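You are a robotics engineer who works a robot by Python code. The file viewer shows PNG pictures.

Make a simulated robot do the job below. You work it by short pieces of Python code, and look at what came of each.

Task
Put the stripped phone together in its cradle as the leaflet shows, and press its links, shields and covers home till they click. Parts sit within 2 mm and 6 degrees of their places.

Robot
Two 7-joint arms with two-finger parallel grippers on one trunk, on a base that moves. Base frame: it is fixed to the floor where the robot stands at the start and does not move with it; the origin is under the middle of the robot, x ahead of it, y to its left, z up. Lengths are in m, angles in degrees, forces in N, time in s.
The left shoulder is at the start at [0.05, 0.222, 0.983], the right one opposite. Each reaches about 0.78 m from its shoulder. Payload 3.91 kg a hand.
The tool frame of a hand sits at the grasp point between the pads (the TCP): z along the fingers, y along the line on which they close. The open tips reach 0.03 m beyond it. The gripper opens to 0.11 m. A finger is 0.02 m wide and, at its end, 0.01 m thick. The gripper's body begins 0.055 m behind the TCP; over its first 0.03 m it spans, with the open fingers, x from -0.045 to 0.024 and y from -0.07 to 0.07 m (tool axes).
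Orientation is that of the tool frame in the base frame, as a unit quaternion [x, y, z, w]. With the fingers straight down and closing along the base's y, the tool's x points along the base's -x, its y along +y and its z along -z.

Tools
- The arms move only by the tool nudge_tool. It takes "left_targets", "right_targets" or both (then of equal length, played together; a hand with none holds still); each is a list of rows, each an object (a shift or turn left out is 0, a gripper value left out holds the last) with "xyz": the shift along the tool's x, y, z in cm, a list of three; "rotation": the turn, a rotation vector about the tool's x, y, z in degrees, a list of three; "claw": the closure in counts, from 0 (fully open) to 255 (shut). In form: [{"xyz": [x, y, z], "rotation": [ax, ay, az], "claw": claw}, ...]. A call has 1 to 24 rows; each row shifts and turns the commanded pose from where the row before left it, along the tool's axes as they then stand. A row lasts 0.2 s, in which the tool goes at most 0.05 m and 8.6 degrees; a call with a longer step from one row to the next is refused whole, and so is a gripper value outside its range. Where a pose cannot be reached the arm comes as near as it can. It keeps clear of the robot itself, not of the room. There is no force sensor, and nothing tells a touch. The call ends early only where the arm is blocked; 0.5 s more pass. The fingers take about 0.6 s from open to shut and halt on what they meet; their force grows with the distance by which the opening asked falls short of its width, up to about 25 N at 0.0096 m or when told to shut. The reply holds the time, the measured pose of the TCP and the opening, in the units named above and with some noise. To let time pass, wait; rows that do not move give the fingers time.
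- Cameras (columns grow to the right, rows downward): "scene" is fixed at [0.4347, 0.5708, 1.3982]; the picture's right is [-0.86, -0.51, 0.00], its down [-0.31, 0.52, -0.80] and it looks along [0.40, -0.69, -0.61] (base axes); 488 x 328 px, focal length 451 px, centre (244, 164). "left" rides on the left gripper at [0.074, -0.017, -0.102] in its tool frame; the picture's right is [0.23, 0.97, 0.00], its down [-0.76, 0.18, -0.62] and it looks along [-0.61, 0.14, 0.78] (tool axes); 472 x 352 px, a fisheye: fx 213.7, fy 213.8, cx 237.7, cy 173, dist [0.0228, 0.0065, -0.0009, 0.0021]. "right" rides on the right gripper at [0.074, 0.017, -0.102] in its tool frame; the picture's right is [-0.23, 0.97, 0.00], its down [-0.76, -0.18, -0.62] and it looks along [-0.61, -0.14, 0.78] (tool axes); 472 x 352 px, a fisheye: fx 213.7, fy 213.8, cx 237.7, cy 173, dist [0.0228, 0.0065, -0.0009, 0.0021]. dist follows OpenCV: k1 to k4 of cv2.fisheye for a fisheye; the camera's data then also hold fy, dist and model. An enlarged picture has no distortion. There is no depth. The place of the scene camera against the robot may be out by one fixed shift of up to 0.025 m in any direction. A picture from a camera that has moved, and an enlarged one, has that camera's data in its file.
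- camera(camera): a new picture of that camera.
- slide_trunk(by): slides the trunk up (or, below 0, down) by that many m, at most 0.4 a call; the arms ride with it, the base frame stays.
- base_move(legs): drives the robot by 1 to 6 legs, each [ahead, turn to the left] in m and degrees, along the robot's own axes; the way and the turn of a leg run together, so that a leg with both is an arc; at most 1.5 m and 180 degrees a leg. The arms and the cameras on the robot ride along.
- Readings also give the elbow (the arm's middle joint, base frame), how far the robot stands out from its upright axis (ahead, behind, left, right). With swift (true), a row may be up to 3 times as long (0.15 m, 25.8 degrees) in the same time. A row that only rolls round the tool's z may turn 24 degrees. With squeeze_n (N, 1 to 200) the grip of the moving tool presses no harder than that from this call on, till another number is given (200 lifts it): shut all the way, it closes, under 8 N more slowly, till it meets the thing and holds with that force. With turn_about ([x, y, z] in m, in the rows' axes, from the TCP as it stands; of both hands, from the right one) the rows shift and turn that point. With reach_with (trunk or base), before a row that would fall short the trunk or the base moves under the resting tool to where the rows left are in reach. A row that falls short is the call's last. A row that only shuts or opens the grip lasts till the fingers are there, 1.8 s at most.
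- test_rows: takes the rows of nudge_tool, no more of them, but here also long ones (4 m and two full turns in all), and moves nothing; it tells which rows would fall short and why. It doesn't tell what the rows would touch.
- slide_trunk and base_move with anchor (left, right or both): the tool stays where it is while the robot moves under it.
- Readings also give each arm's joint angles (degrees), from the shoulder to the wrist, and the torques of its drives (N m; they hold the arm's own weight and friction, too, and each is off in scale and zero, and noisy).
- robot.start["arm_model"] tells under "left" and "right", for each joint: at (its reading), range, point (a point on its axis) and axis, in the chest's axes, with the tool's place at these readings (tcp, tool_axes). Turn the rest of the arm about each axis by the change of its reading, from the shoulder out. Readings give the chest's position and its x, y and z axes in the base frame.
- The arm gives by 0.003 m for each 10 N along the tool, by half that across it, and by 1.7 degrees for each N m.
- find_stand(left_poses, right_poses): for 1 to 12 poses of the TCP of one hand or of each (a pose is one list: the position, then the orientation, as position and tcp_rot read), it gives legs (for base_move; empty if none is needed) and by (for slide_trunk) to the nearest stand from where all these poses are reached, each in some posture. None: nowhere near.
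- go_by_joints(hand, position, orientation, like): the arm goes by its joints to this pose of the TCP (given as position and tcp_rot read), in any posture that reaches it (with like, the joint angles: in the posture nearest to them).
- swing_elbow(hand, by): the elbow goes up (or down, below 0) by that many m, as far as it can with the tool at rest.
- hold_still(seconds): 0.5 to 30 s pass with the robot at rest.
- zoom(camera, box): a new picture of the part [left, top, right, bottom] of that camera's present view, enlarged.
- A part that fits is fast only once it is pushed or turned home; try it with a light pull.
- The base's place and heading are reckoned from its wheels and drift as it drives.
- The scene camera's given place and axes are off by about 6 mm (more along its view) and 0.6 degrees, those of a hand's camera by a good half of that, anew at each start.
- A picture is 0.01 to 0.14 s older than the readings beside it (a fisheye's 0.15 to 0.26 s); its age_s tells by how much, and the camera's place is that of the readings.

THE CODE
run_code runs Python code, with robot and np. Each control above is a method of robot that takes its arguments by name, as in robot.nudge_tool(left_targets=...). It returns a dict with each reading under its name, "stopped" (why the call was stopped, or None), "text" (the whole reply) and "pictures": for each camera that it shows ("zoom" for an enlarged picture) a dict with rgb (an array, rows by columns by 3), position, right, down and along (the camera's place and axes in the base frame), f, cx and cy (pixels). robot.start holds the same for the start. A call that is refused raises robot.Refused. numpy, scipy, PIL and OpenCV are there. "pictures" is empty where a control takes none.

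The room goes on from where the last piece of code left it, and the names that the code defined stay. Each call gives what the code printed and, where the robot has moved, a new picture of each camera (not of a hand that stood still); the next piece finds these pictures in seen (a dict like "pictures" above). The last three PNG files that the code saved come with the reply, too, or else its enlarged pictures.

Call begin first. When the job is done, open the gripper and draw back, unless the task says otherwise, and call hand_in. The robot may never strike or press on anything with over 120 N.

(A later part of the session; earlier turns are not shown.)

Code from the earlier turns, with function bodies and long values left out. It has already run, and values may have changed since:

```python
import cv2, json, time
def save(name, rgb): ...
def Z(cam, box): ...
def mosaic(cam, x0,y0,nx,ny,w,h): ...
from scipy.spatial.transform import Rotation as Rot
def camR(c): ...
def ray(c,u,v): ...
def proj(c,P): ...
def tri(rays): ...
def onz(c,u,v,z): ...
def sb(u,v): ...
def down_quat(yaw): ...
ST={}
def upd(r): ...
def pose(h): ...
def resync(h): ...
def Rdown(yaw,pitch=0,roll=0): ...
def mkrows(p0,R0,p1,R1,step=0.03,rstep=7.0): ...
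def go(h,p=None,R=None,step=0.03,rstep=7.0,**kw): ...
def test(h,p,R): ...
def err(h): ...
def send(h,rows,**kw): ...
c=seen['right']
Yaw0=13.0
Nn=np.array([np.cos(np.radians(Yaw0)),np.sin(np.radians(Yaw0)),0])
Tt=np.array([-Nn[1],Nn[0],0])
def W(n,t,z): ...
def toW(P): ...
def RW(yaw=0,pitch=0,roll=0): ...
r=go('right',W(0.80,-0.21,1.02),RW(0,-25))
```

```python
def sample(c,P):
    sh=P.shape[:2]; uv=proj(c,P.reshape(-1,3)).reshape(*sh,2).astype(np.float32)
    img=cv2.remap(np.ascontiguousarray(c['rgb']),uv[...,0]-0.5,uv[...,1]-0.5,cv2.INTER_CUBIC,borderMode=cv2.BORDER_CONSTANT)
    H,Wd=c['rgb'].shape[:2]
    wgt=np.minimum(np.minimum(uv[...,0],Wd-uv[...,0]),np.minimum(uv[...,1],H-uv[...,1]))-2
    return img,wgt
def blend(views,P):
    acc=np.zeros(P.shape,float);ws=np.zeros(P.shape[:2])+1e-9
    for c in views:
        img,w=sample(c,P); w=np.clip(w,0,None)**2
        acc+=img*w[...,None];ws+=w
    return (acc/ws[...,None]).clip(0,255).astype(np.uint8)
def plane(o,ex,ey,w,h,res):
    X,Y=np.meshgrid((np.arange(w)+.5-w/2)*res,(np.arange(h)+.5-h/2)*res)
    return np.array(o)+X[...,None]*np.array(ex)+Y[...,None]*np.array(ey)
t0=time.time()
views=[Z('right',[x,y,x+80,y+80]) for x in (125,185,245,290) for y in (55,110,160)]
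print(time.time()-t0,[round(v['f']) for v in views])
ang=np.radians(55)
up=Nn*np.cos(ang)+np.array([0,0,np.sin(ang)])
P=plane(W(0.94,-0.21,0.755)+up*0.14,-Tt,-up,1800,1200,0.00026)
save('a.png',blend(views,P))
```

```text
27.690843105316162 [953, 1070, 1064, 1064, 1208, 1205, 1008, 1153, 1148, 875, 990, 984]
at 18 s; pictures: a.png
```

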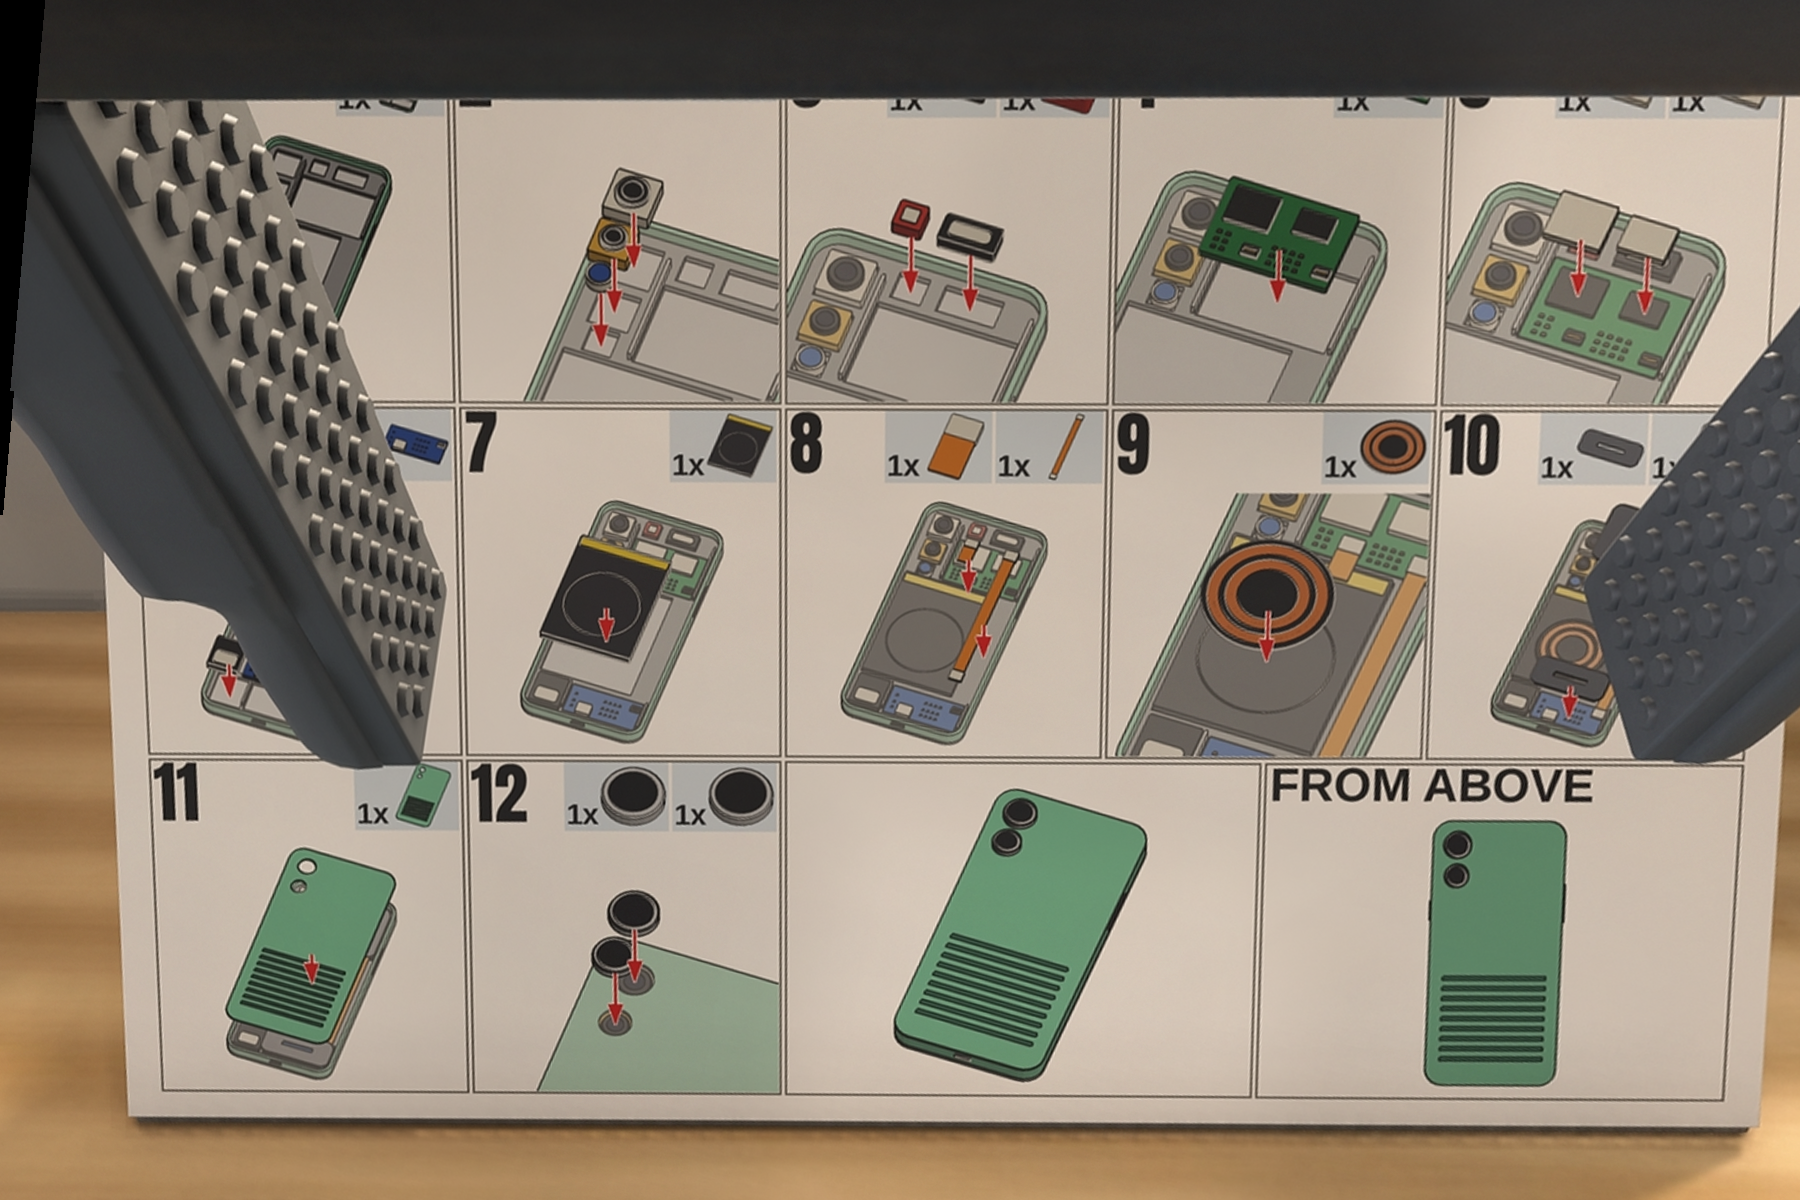

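```python
def zoomat(cam,P,half=40,base=None):
    c=base or robot.camera(camera=cam)['pictures'][cam]
    u,v=proj(c,P)[0]
    H,Wd=c['rgb'].shape[:2]
    hy=half if cam!='scene' else half*328/488
    u=np.clip(u,half,Wd-half); v=np.clip(v,hy,H-hy)
    return Z(cam,[u-half,v-hy,u+half,v+hy])
print(test('right',W(0.90,-0.21,1.0),RW(0,-45)))
r=go('right',W(0.90,-0.21,1.0),RW(0,-45)); print(err('right'))
```

```text
every row is in reach
(array([ 0.7272, -0.4382,  1.9   ]), array([ 0.2547, -0.0511, -0.0982]))
at 19 s; pictures: scene, right
```

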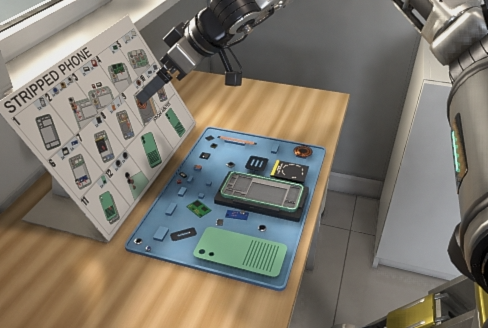

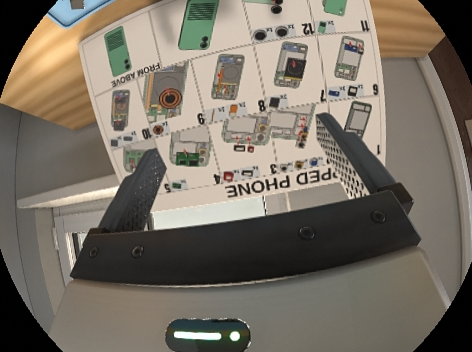

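```python
def flip(v,k=1.5): return cv2.resize(v['rgb'][::-1,::-1],None,fx=k,fy=k,interpolation=cv2.INTER_CUBIC)
L=[Z('right',[u-h,v-h,u+h,v+h]) for u,v,h in [(348,65,34),(290,70,36),(230,82,36),(168,98,38),(122,112,30),(185,150,36)]]
save('a.png',np.hstack([flip(L[0],1.8),flip(L[1],1.8)]))
save('b.png',np.hstack([flip(L[2],1.8),flip(L[3],1.8)]))
save('c.png',np.hstack([flip(L[4],1.8),flip(L[5],1.8)]))
```

```text
at 19 s; pictures: a.png, b.png, c.png
```

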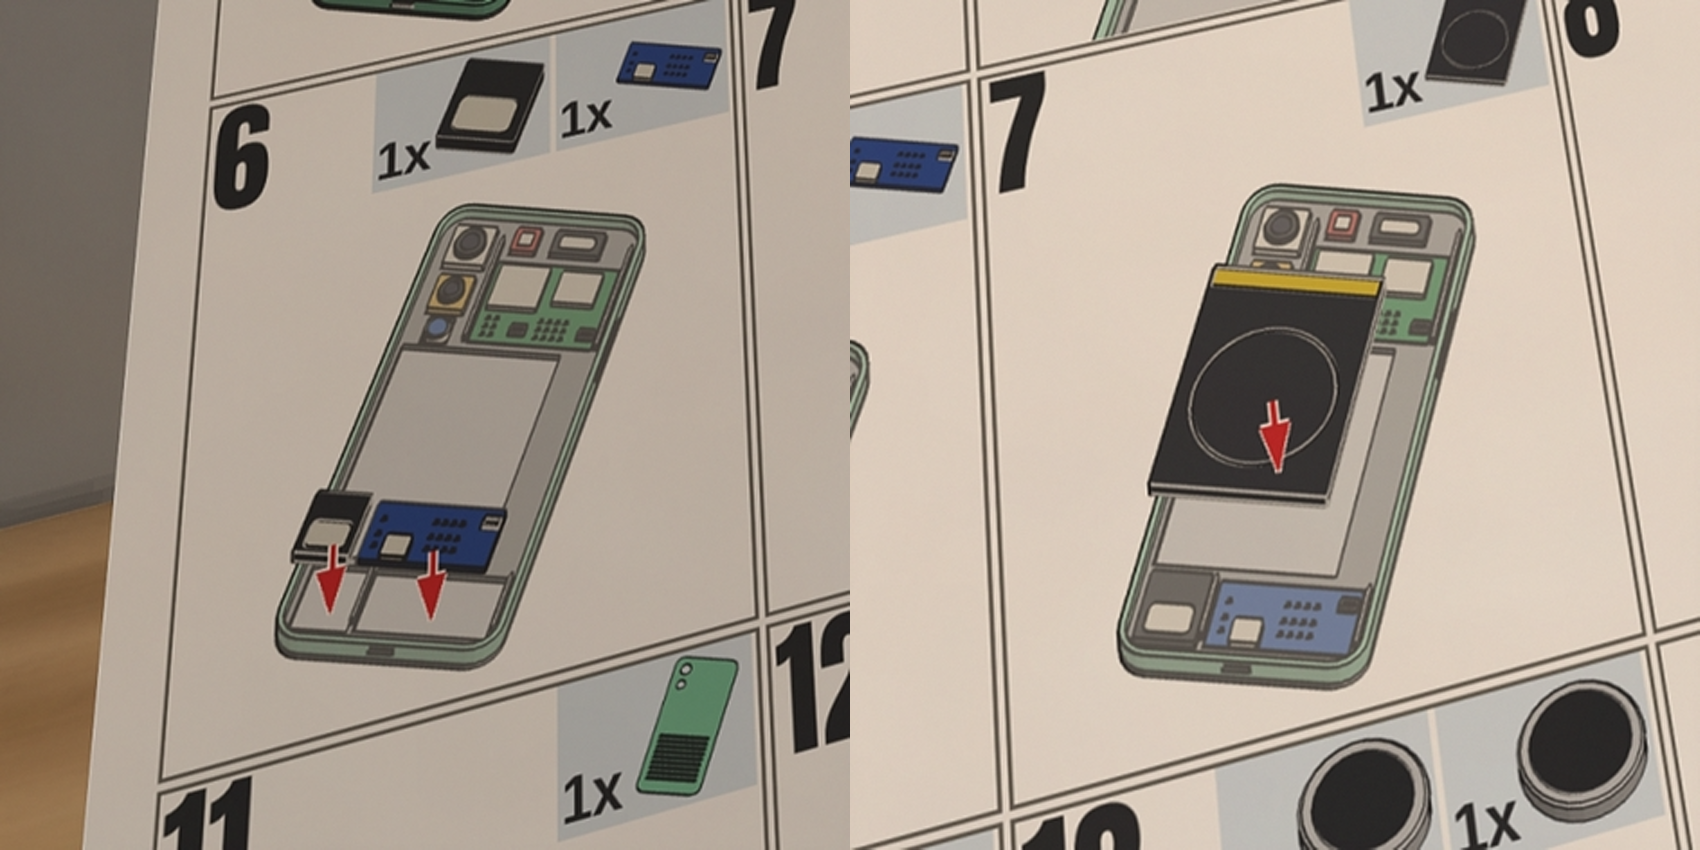

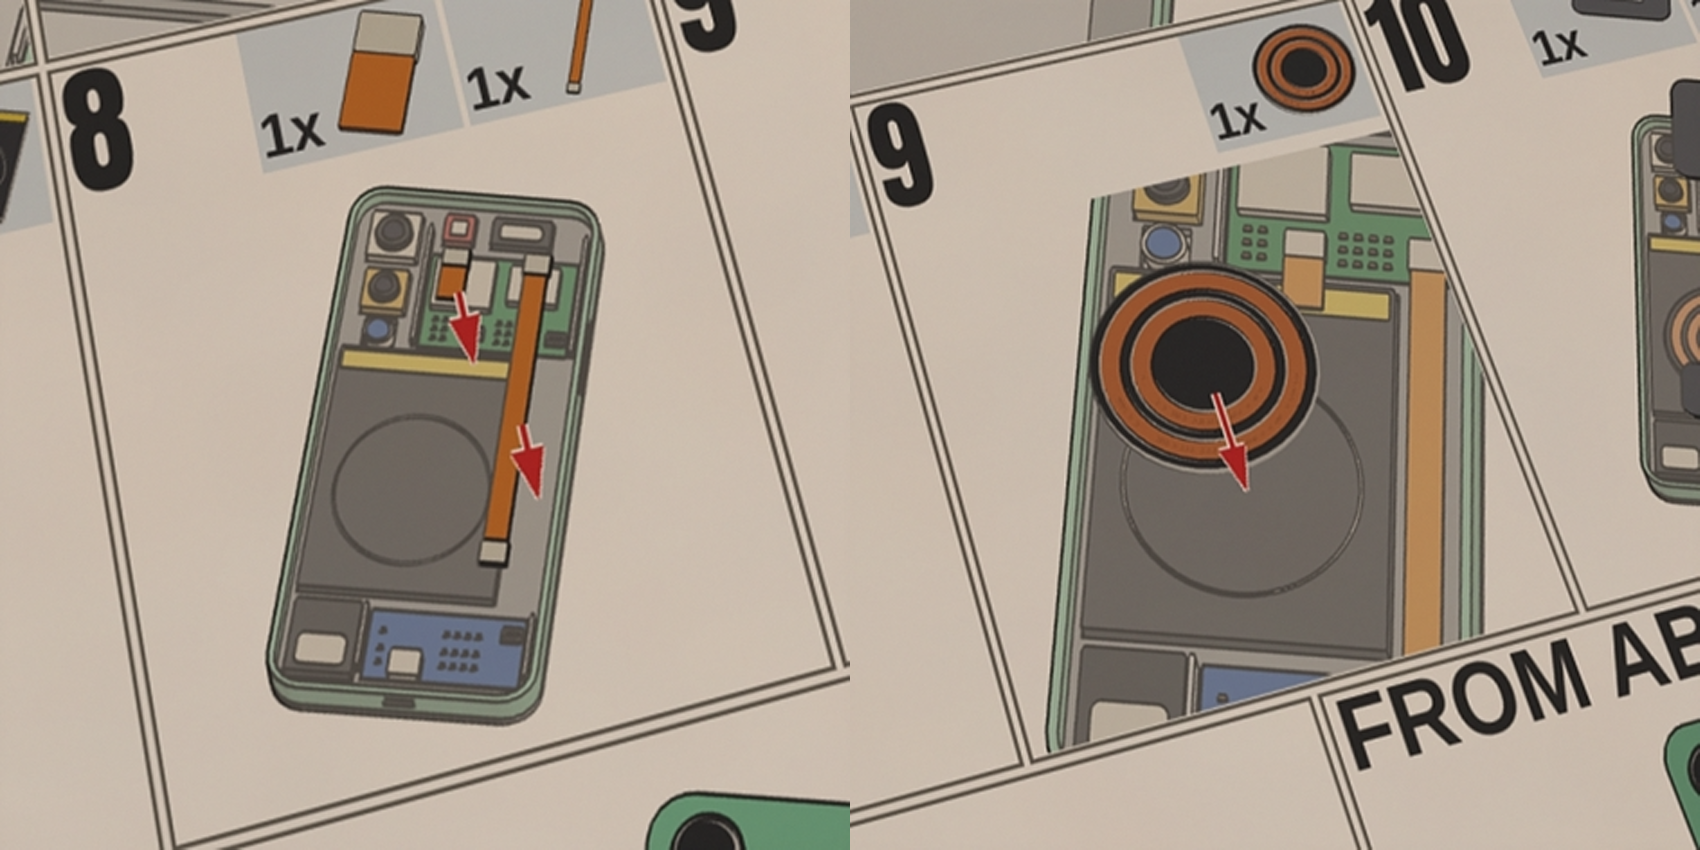

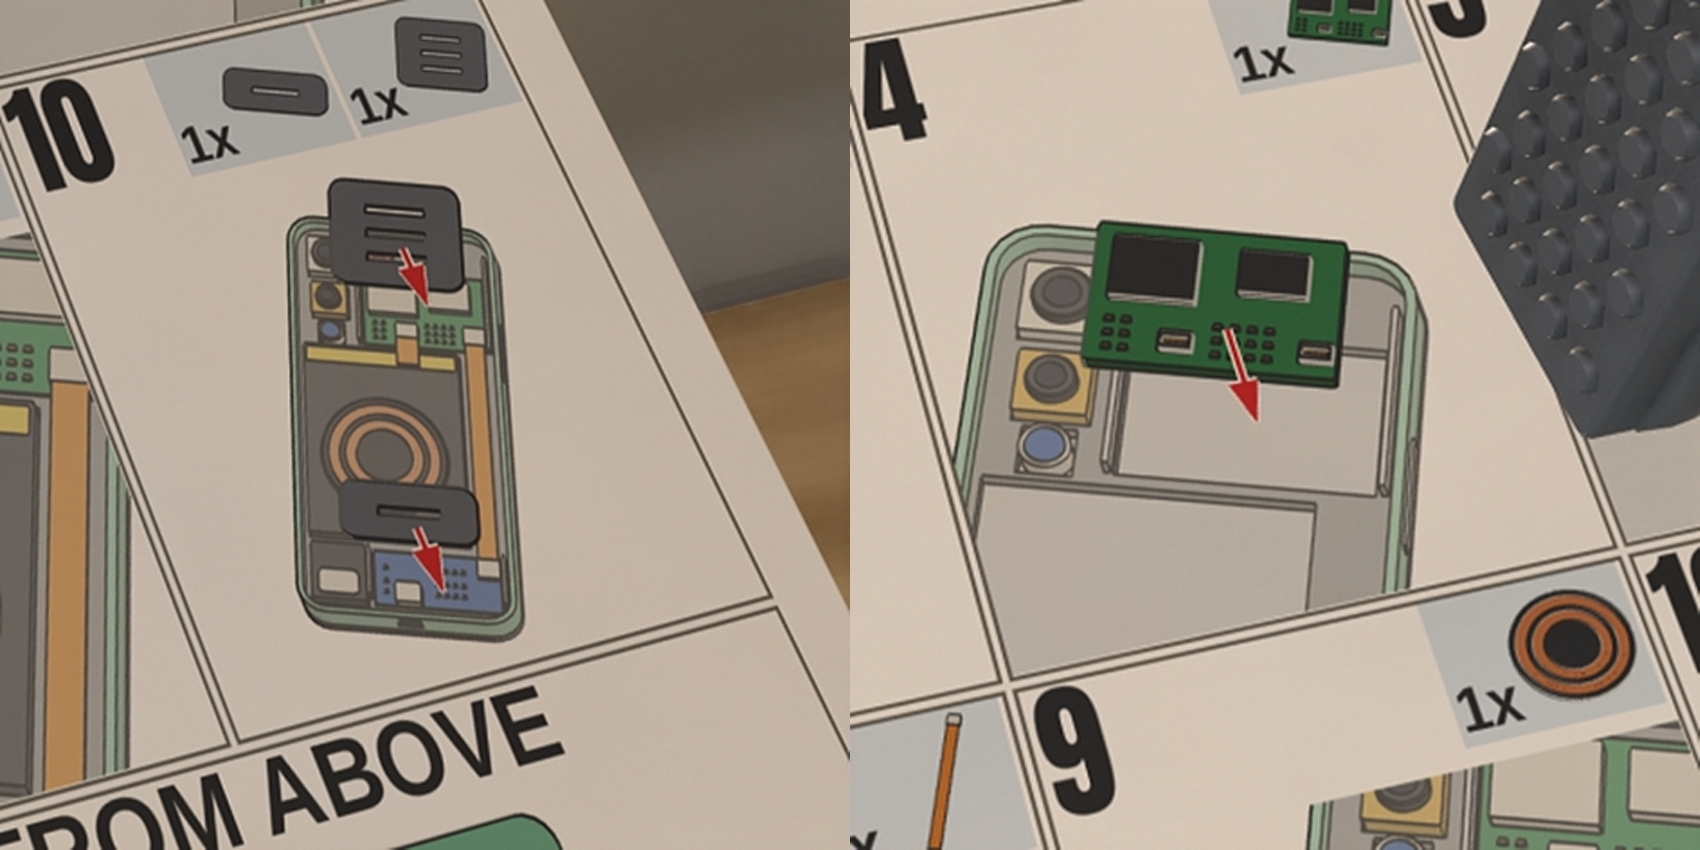

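```python
L2=[Z('right',[u-h,v-h,u+h,v+h]) for u,v,h in [(295,135,38),(243,148,36)]]
save('a.png',np.hstack([flip(L2[0],1.8),flip(L2[1],1.8)]))
go('right',W(0.90,-0.33,1.0),RW(0,-45))
c=robot.camera(camera='right')['pictures']['right']
save('b.png',cv2.resize(c['rgb'],None,fx=2,fy=2))
```

```text
at 21 s; pictures: scene, right, a.png, b.png
```

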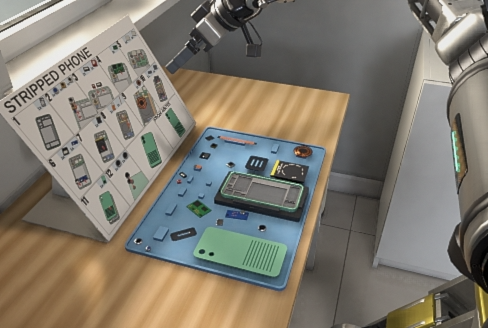

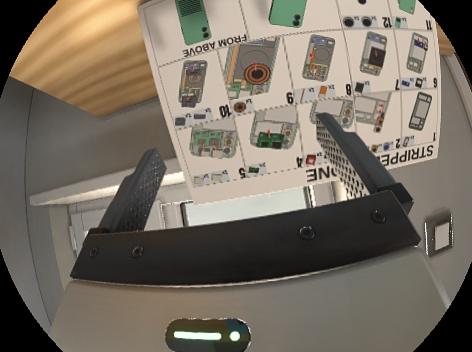

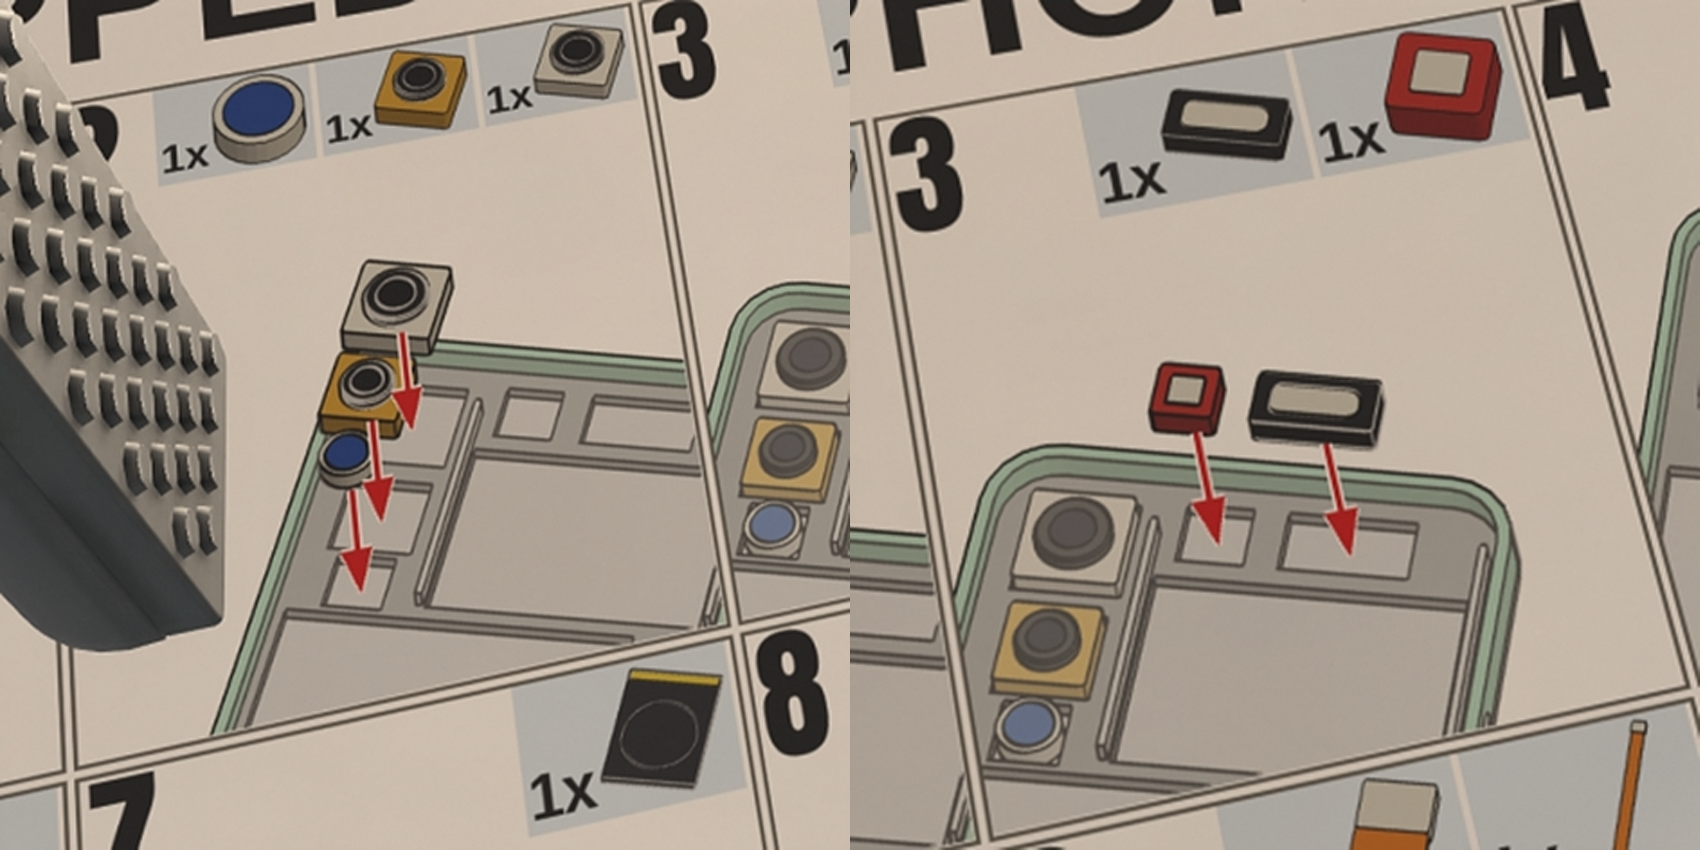

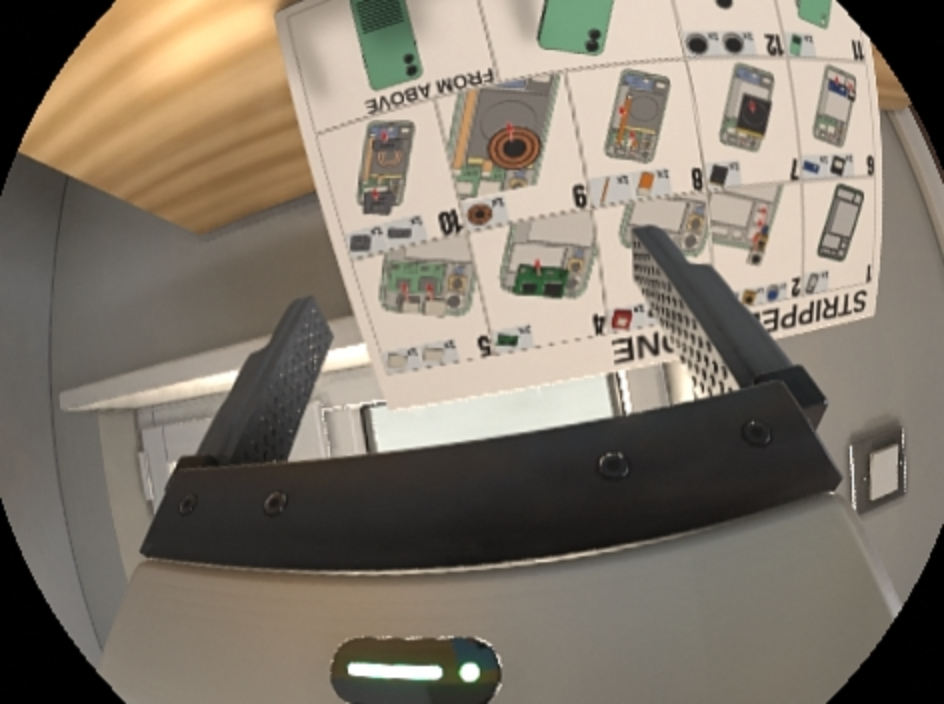

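```python
L3=[Z('right',[u-h,v-h,u+h,v+h]) for u,v,h in [(212,150,37),(192,88,37)]]
save('a.png',np.hstack([flip(L3[0],1.8),flip(L3[1],1.8)]))
go('right',W(0.80,-0.22,1.0),RW(0,-10))
r=go('right',W(0.72,-0.22,0.90),RW(0,5)); print(r['text'])
c=robot.camera(camera='right')['pictures']['right']
save('b.png',cv2.resize(c['rgb'],None,fx=2,fy=2))
```

```text
time_s: 23.7
left_position: [0.4229, 0.5742, 0.8828]
left_tcp_rot: [-0.49, 0.872, -0.002, -0.001]
left_width: 0.1101
left_joint angles: [102.6, 117.7, -100.3, 128.2, -93.9, 94.2, -123.9]
left_joint torques: [0.21, -1.82, 5.23, 0.39, -0.01, -0.04, -0.09]
left_elbow: [0.1342, 0.5423, 1.0522]
right_position: [0.752, -0.0521, 0.8997]
right_tcp_rot: [-0.111, 0.993, -0.005, -0.042]
right_width: 0.1099
right_joint angles: [119.4, 50.1, -125.4, 112.8, -72.9, 75.0, -125.5]
right_joint torques: [9.23, -1.56, 6.6, -0.42, -0.03, -0.05, 0.02]
right_elbow: [0.6493, -0.295, 1.1689]
right joints allow a turn about the tool's z of: [300.0, -40.0]
trunk travel left (down, up): [-0.324, 0.158]
robot x, y, heading: [0.3166, 0.0742, 13.6]
stands out: [0.457, 0.293, 0.552, 0.512]
chest position: [0.3181, 0.0758, 1.082]
chest axes: [[0.9726, 0.2325, 0.0001], [-0.2325, 0.9726, -0.0001], [-0.0001, 0.0001, 1.0]]
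at 24 s; pictures: scene, right, a.png, b.png
```

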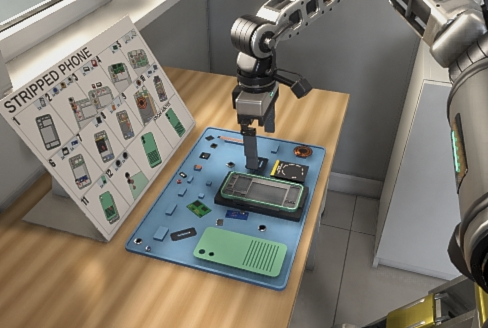

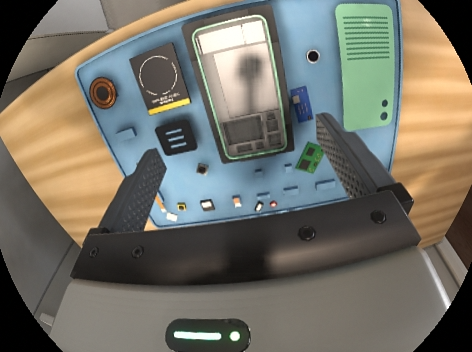

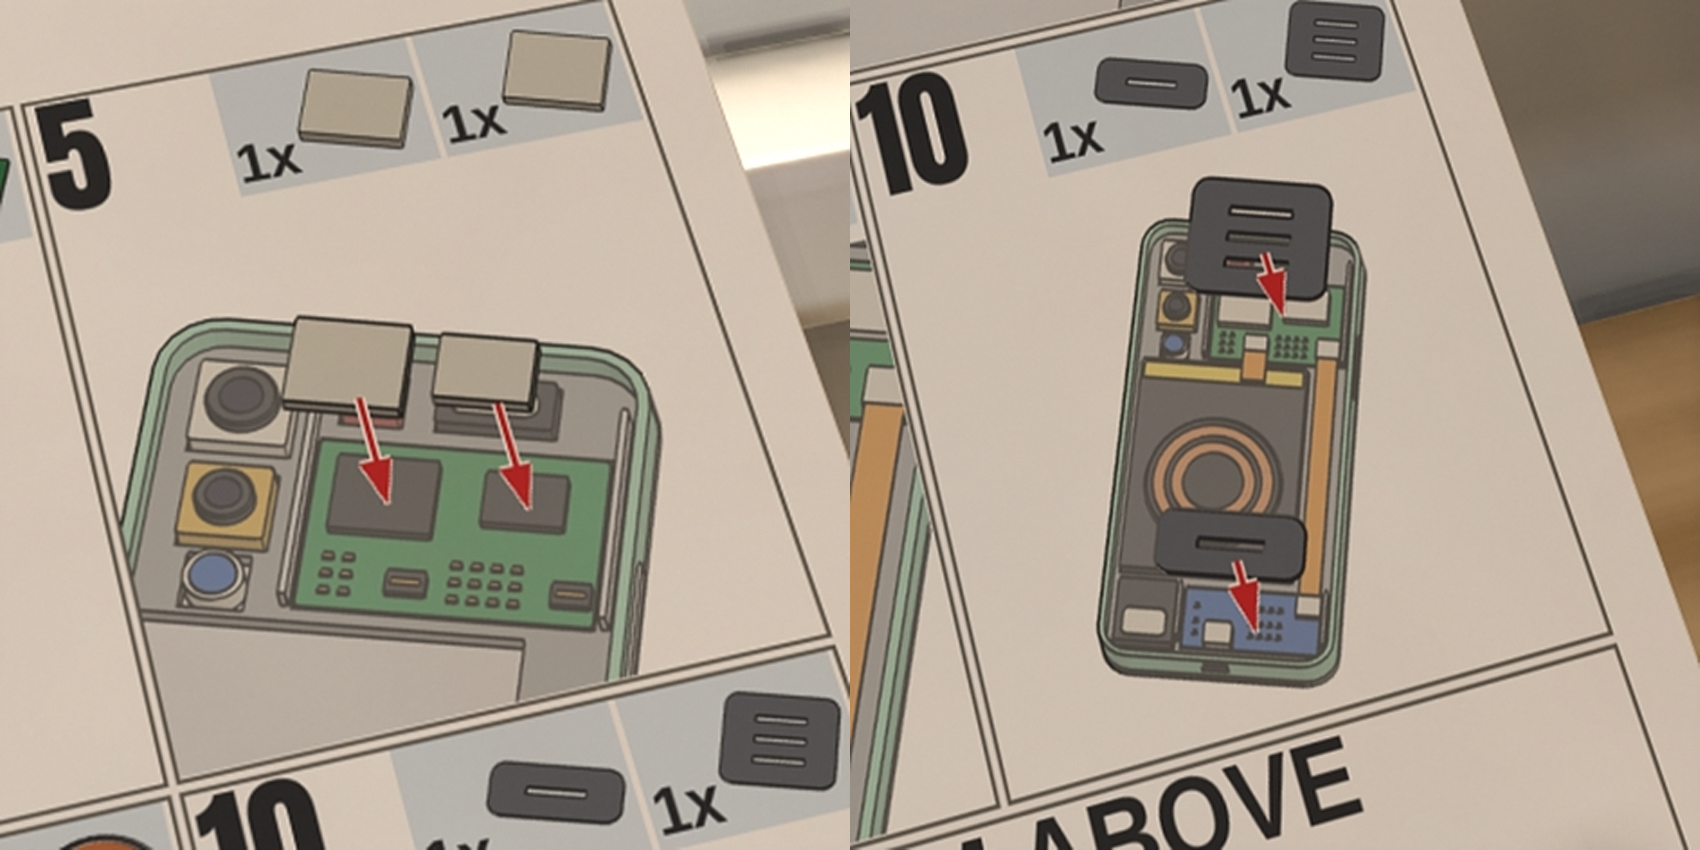

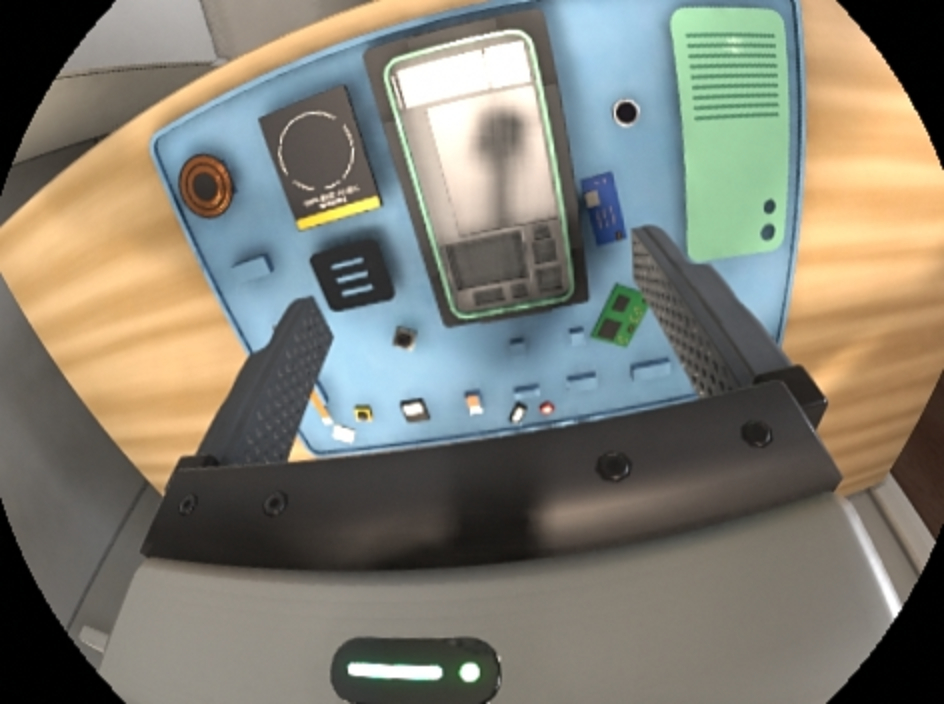

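```python
import pickle
def snap(h='right'):
    return robot.camera(camera=h)['pictures'][h]
def top(views,n,t,z,w,h,res,yaw=0):
    # picture up = +n (rotated by yaw), picture right = -t
    a=np.radians(yaw); up=Nn*np.cos(a)+Tt*np.sin(a); lf=-Nn*np.sin(a)+Tt*np.cos(a)
    return blend(views,plane(W(n,t,z),-lf,-up,w,h,res))
go('right',W(0.78,-0.21,0.92),RW(0,15))
c=snap()
views=[Z('right',[x,y,x+110,y+110]) for x in (60,150,240,320) for y in (0,80,130)]
save('a.png',top(views,0.76,-0.21,0.755,1760,1280,0.00025))
```

```text
at 25 s; pictures: scene, right, a.png
```

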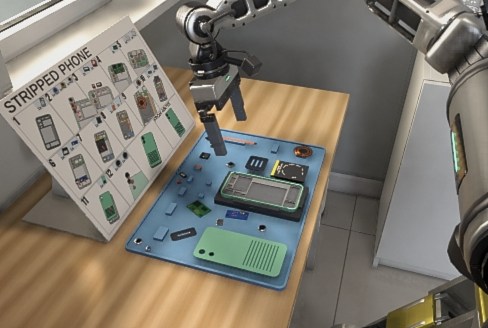

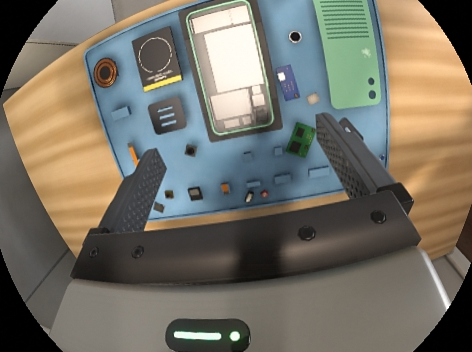

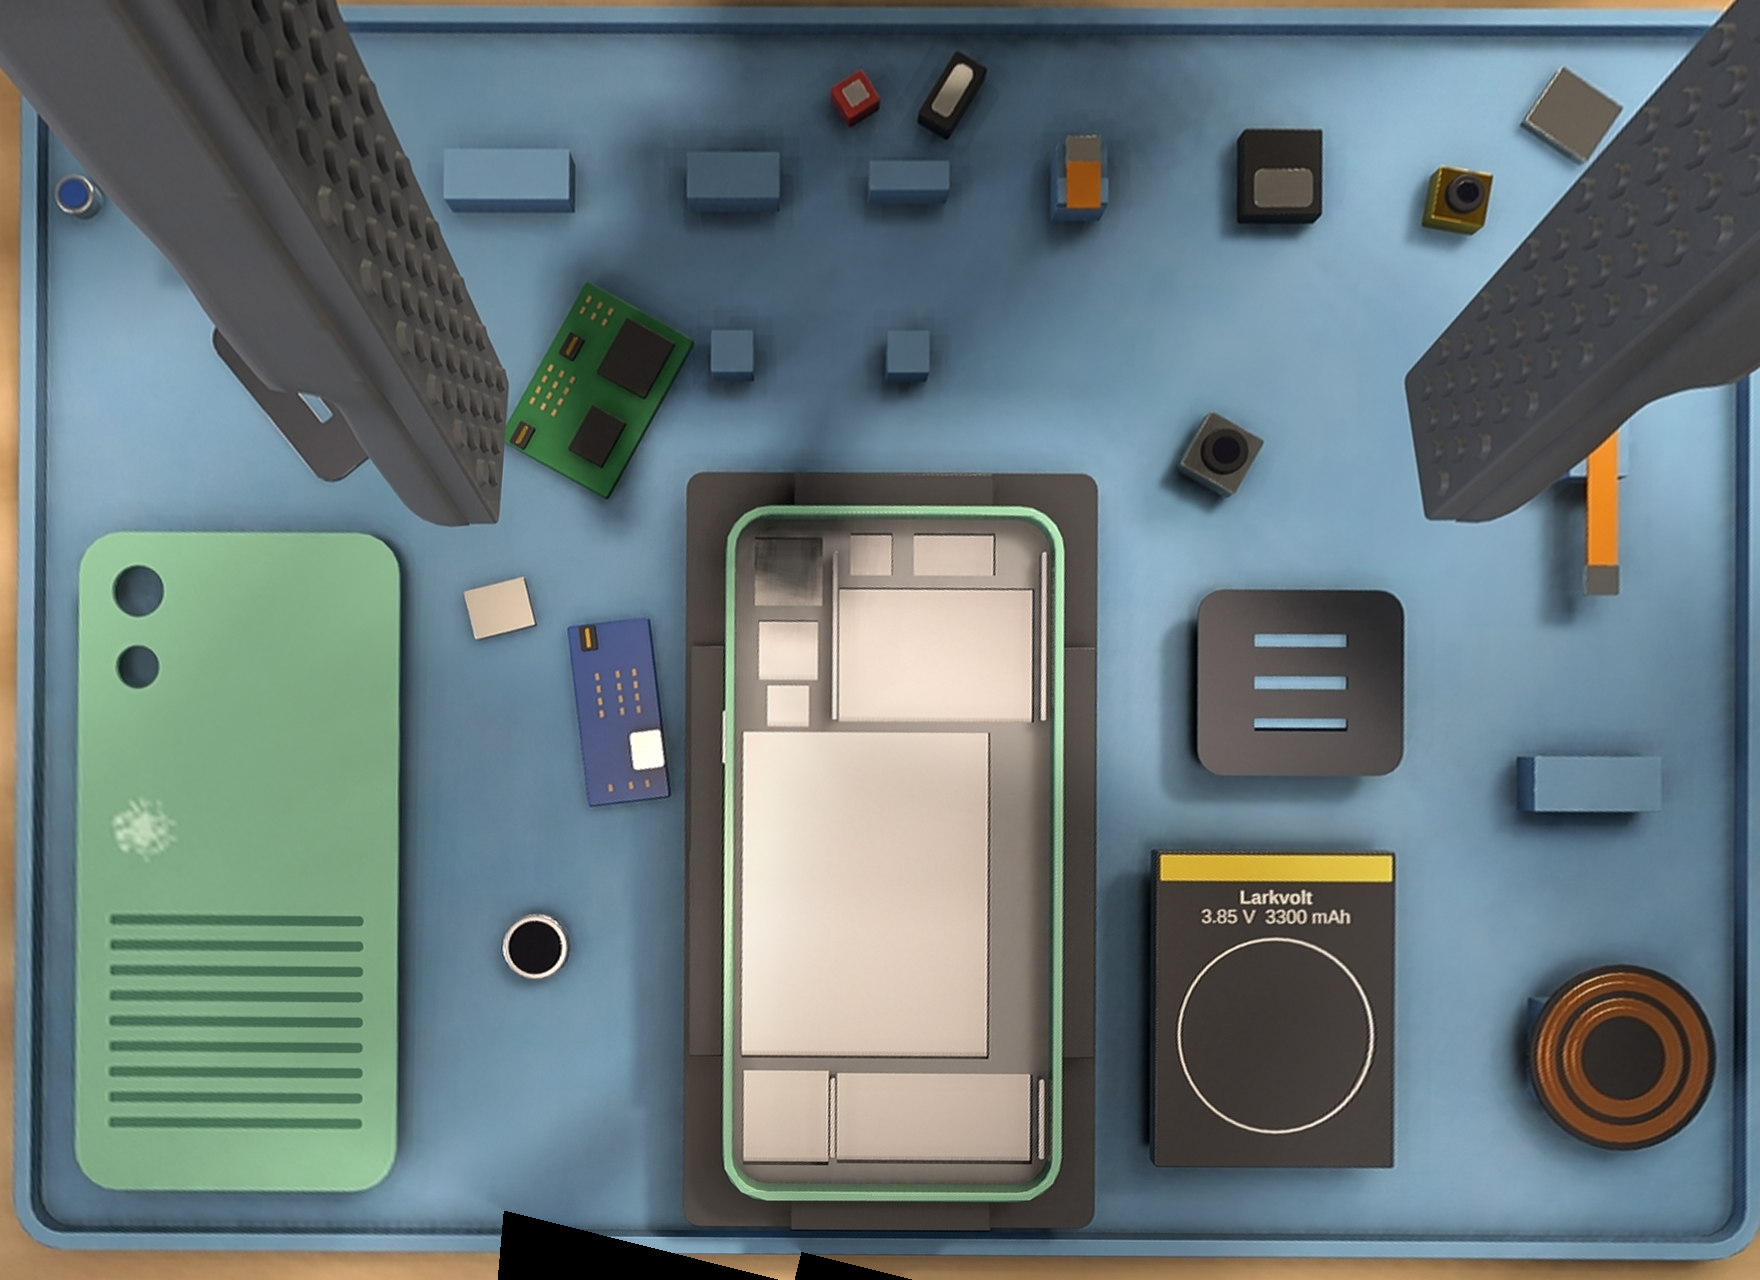

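```python
ref_views=views; ref_cam=c
def px2w(u,v,z,n0=0.76,t0=-0.21,z0=0.755,w=1760,h=1280,res=0.00025,cam=ref_cam):
    P=W(n0-(v-h/2)*res,t0-(u-w/2)*res,z0); o=np.array(cam['position']); return o+(P-o)*(z-o[2])/(P[2]-o[2])
FE={'gb':px2w(552,390,0.753),'bb':px2w(618,693,0.753),'txt':px2w(1275,900,0.764),'groove':px2w(350,935,0.762),'link':px2w(1083,185,0.76),'coil':px2w(1622,1057,0.762)}
for k,v in FE.items(): print(k,toW(v))
# mount
def mount_of(c,h='right'):
    p,R=pose(h); return R.inv().apply(np.array(c['position'])-p), R.inv().as_matrix()@camR(c)
print(mount_of(snap()))
def visible(c,P):
    u,v=proj(c,P)[0]
    if not(30<u<440 and 25<v<205): return False
    if np.hypot(u-237,v-173)>215: return False
    # open fingers
    if u<175 and v>140 and u>85: return False
    if u>305 and v>105 and v>105+(u-345)*0.9: return False
    return True
CAL=[]
def calview(n,t,z,yaw,pitch,roll=0):
    tx=test('right',W(n,t,z),RW(yaw,pitch,roll))
    if 'every row' not in tx: print('skip',n,t,z,yaw,pitch,tx[:150]); return
    go('right',W(n,t,z),RW(yaw,pitch,roll))
    upd(robot.hold_still(seconds=0.5))
    c=snap(); zs={}
    for k,P in FE.items():
        if visible(c,P): zs[k]=zoomat('right',P,36,c)
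    CAL.append(dict(c=c,zs=zs,pose=pose('right'),q=ST['right_joint angles'])); print((n,t,z,yaw,pitch),list(zs),err('right'))
t0=time.time()
calview(0.78,-0.21,0.92,0,15)
calview(0.78,-0.16,0.85,0,0)
calview(0.74,-0.26,0.85,0,0)
calview(0.78,-0.17,0.86,30,0)
calview(0.76,-0.20,0.87,-45,0)
calview(0.76,-0.20,0.87,-90,0)
calview(0.76,-0.18,0.87,-135,0)
calview(0.74,-0.20,0.87,-180,0)
print(time.time()-t0)
```

```text
gb [ 0.8231 -0.1275  0.753 ]
bb [ 0.7469 -0.1442  0.753 ]
txt [ 0.6962 -0.3051  0.764 ]
groove [ 0.6874 -0.0803  0.762 ]
link [ 0.8713 -0.2595  0.76  ]
coil [ 0.6576 -0.3905  0.762 ]
(array([ 0.0756,  0.0182, -0.1016]), array([[-0.2289, -0.7608, -0.6073],
       [ 0.9735, -0.1796, -0.1418],
       [-0.0012, -0.6236,  0.7818]]))
(0.78, -0.21, 0.92, 0, 15) ['bb', 'txt', 'groove', 'link', 'coil'] (array([ 0.2516, -1.3441,  0.3   ]), array([-0.0795, -0.4298,  0.1118]))
(0.78, -0.16, 0.85, 0, 0) ['gb', 'bb', 'txt', 'link'] (array([-0.8008, -1.2626,  0.9   ]), array([-0.1268,  0.1009, -0.1425]))
(0.74, -0.26, 0.85, 0, 0) ['bb', 'txt', 'link', 'coil'] (array([ 1.0789, -1.3276,  2.7   ]), array([-0.1268,  0.1009, -0.1425]))
(0.78, -0.17, 0.86, 30, 0) ['gb', 'bb', 'groove'] (array([ 1.4497, -0.9189,  1.1   ]), array([ 0.126 , -0.3199,  0.0707]))
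(0.76, -0.2, 0.87, -45, 0) ['gb', 'bb', 'link'] (array([ 0.7885, -0.2888,  0.4   ]), array([ 0.1887, -0.1733, -0.0482]))
(0.76, -0.2, 0.87, -90, 0) ['bb', 'txt'] (array([1.8885, 0.0112, 0.2   ]), array([-0.053 , -0.2507,  0.0741]))
(0.76, -0.18, 0.87, -135, 0) ['bb', 'txt', 'groove', 'link'] (array([ 0.2876, -0.4762,  1.    ]), array([-0.245 , -0.2668, -0.258 ]))
(0.74, -0.2, 0.87, -180, 0) ['gb', 'bb', 'coil'] (array([ 0.9759, -1.6898,  1.6   ]), array([-0.0879, -0.2406, -0.1425]))
86.36316227912903
at 41 s; pictures: scene, right, 170_zoom.png, 171_zoom.png, 172_zoom.png
```

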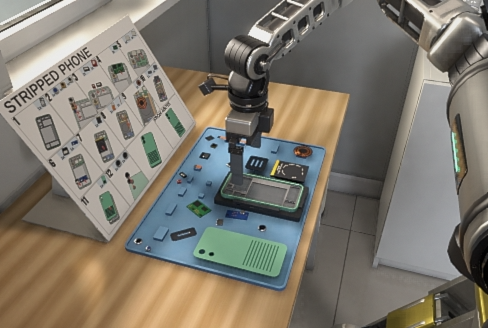

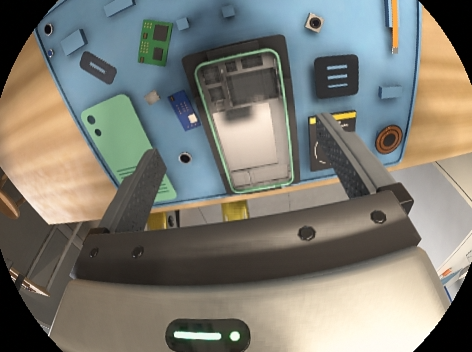

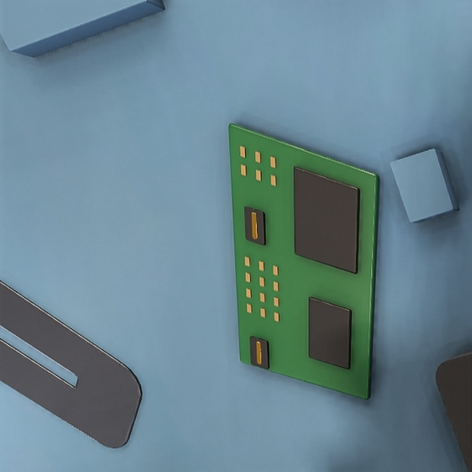

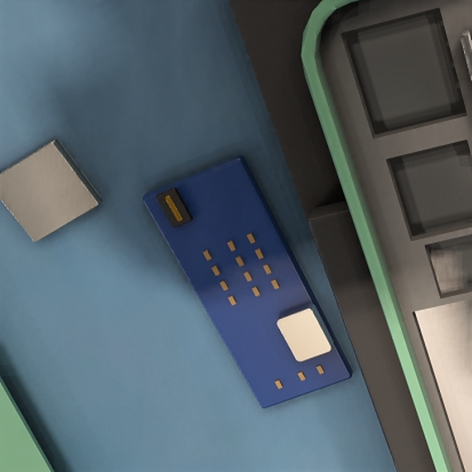

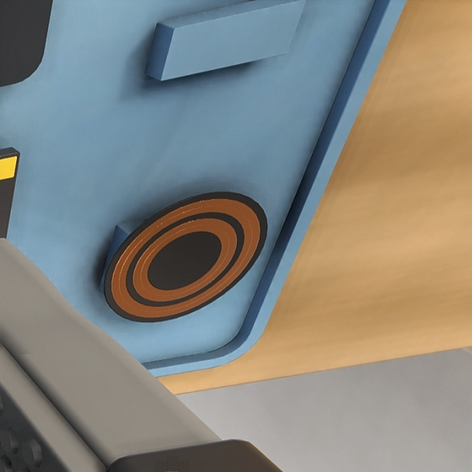

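```python
for v in CAL:
    p,R=v['pose']; c=v['c']
    Rm=R.inv().as_matrix()@camR(c)
    print(R.inv().apply(np.array(c['position'])-p)*1000, np.degrees(Rot.from_matrix(Rm).as_rotvec()), [np.round((np.array(z['position'])-np.array(c['position']))*1000,2).tolist() for z in v['zs'].values()])
def patch(c,P,half=0.02,res=0.0002):
    n=int(2*half/res); return sample(c,plane(P,-Tt,-Nn,n,n,res))[0]
rows=[]
for k in FE:
    rows.append(np.hstack([patch(v['zs'][k],FE[k]) if k in v['zs'] else np.zeros((200,200,3),np.uint8) for v in CAL]))
save('a.png',np.vstack(rows))
```

```text
[  76.1624   19.0234 -102.1597] [-27.4332 -34.4876  98.7662] [[0.0, 0.0, 0.0], [0.0, 0.0, 0.0], [0.0, 0.0, 0.0], [0.0, 0.0, 0.0], [0.0, 0.0, 0.0]]
[  74.9529   18.0047 -102.0665] [-27.4676 -34.4754  98.6909] [[0.0, 0.0, 0.0], [0.0, 0.0, 0.0], [0.0, 0.0, 0.0], [0.0, 0.0, 0.0]]
[  76.3607   18.1225 -101.3635] [-27.3907 -34.4415  98.7365] [[0.0, 0.0, 0.0], [0.0, 0.0, 0.0], [0.0, 0.0, 0.0], [0.0, 0.0, 0.0]]
[  74.5083   20.9502 -101.2639] [-27.307  -34.5416  98.6972] [[0.0, 0.0, 0.0], [0.0, 0.0, 0.0], [0.0, 0.0, 0.0]]
[  75.1143   16.7273 -102.0889] [-27.2796 -34.6819  98.7099] [[0.0, 0.0, 0.0], [0.0, 0.0, 0.0], [0.0, 0.0, 0.0]]
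[  73.307    15.0228 -102.9785] [-27.3455 -34.5938  98.6968] [[0.0, 0.0, 0.0], [0.0, 0.0, 0.0]]
[  74.0824   16.8251 -100.7822] [-27.3225 -34.7063  98.5475] [[0.0, 0.0, 0.0], [0.0, 0.0, 0.0], [0.0, 0.0, 0.0], [0.0, 0.0, 0.0]]
[  71.8552   16.0478 -100.9925] [-27.4638 -34.4632  98.6929] [[0.0, 0.0, 0.0], [0.0, 0.0, 0.0], [0.0, 0.0, 0.0]]
at 41 s; pictures: a.png
```

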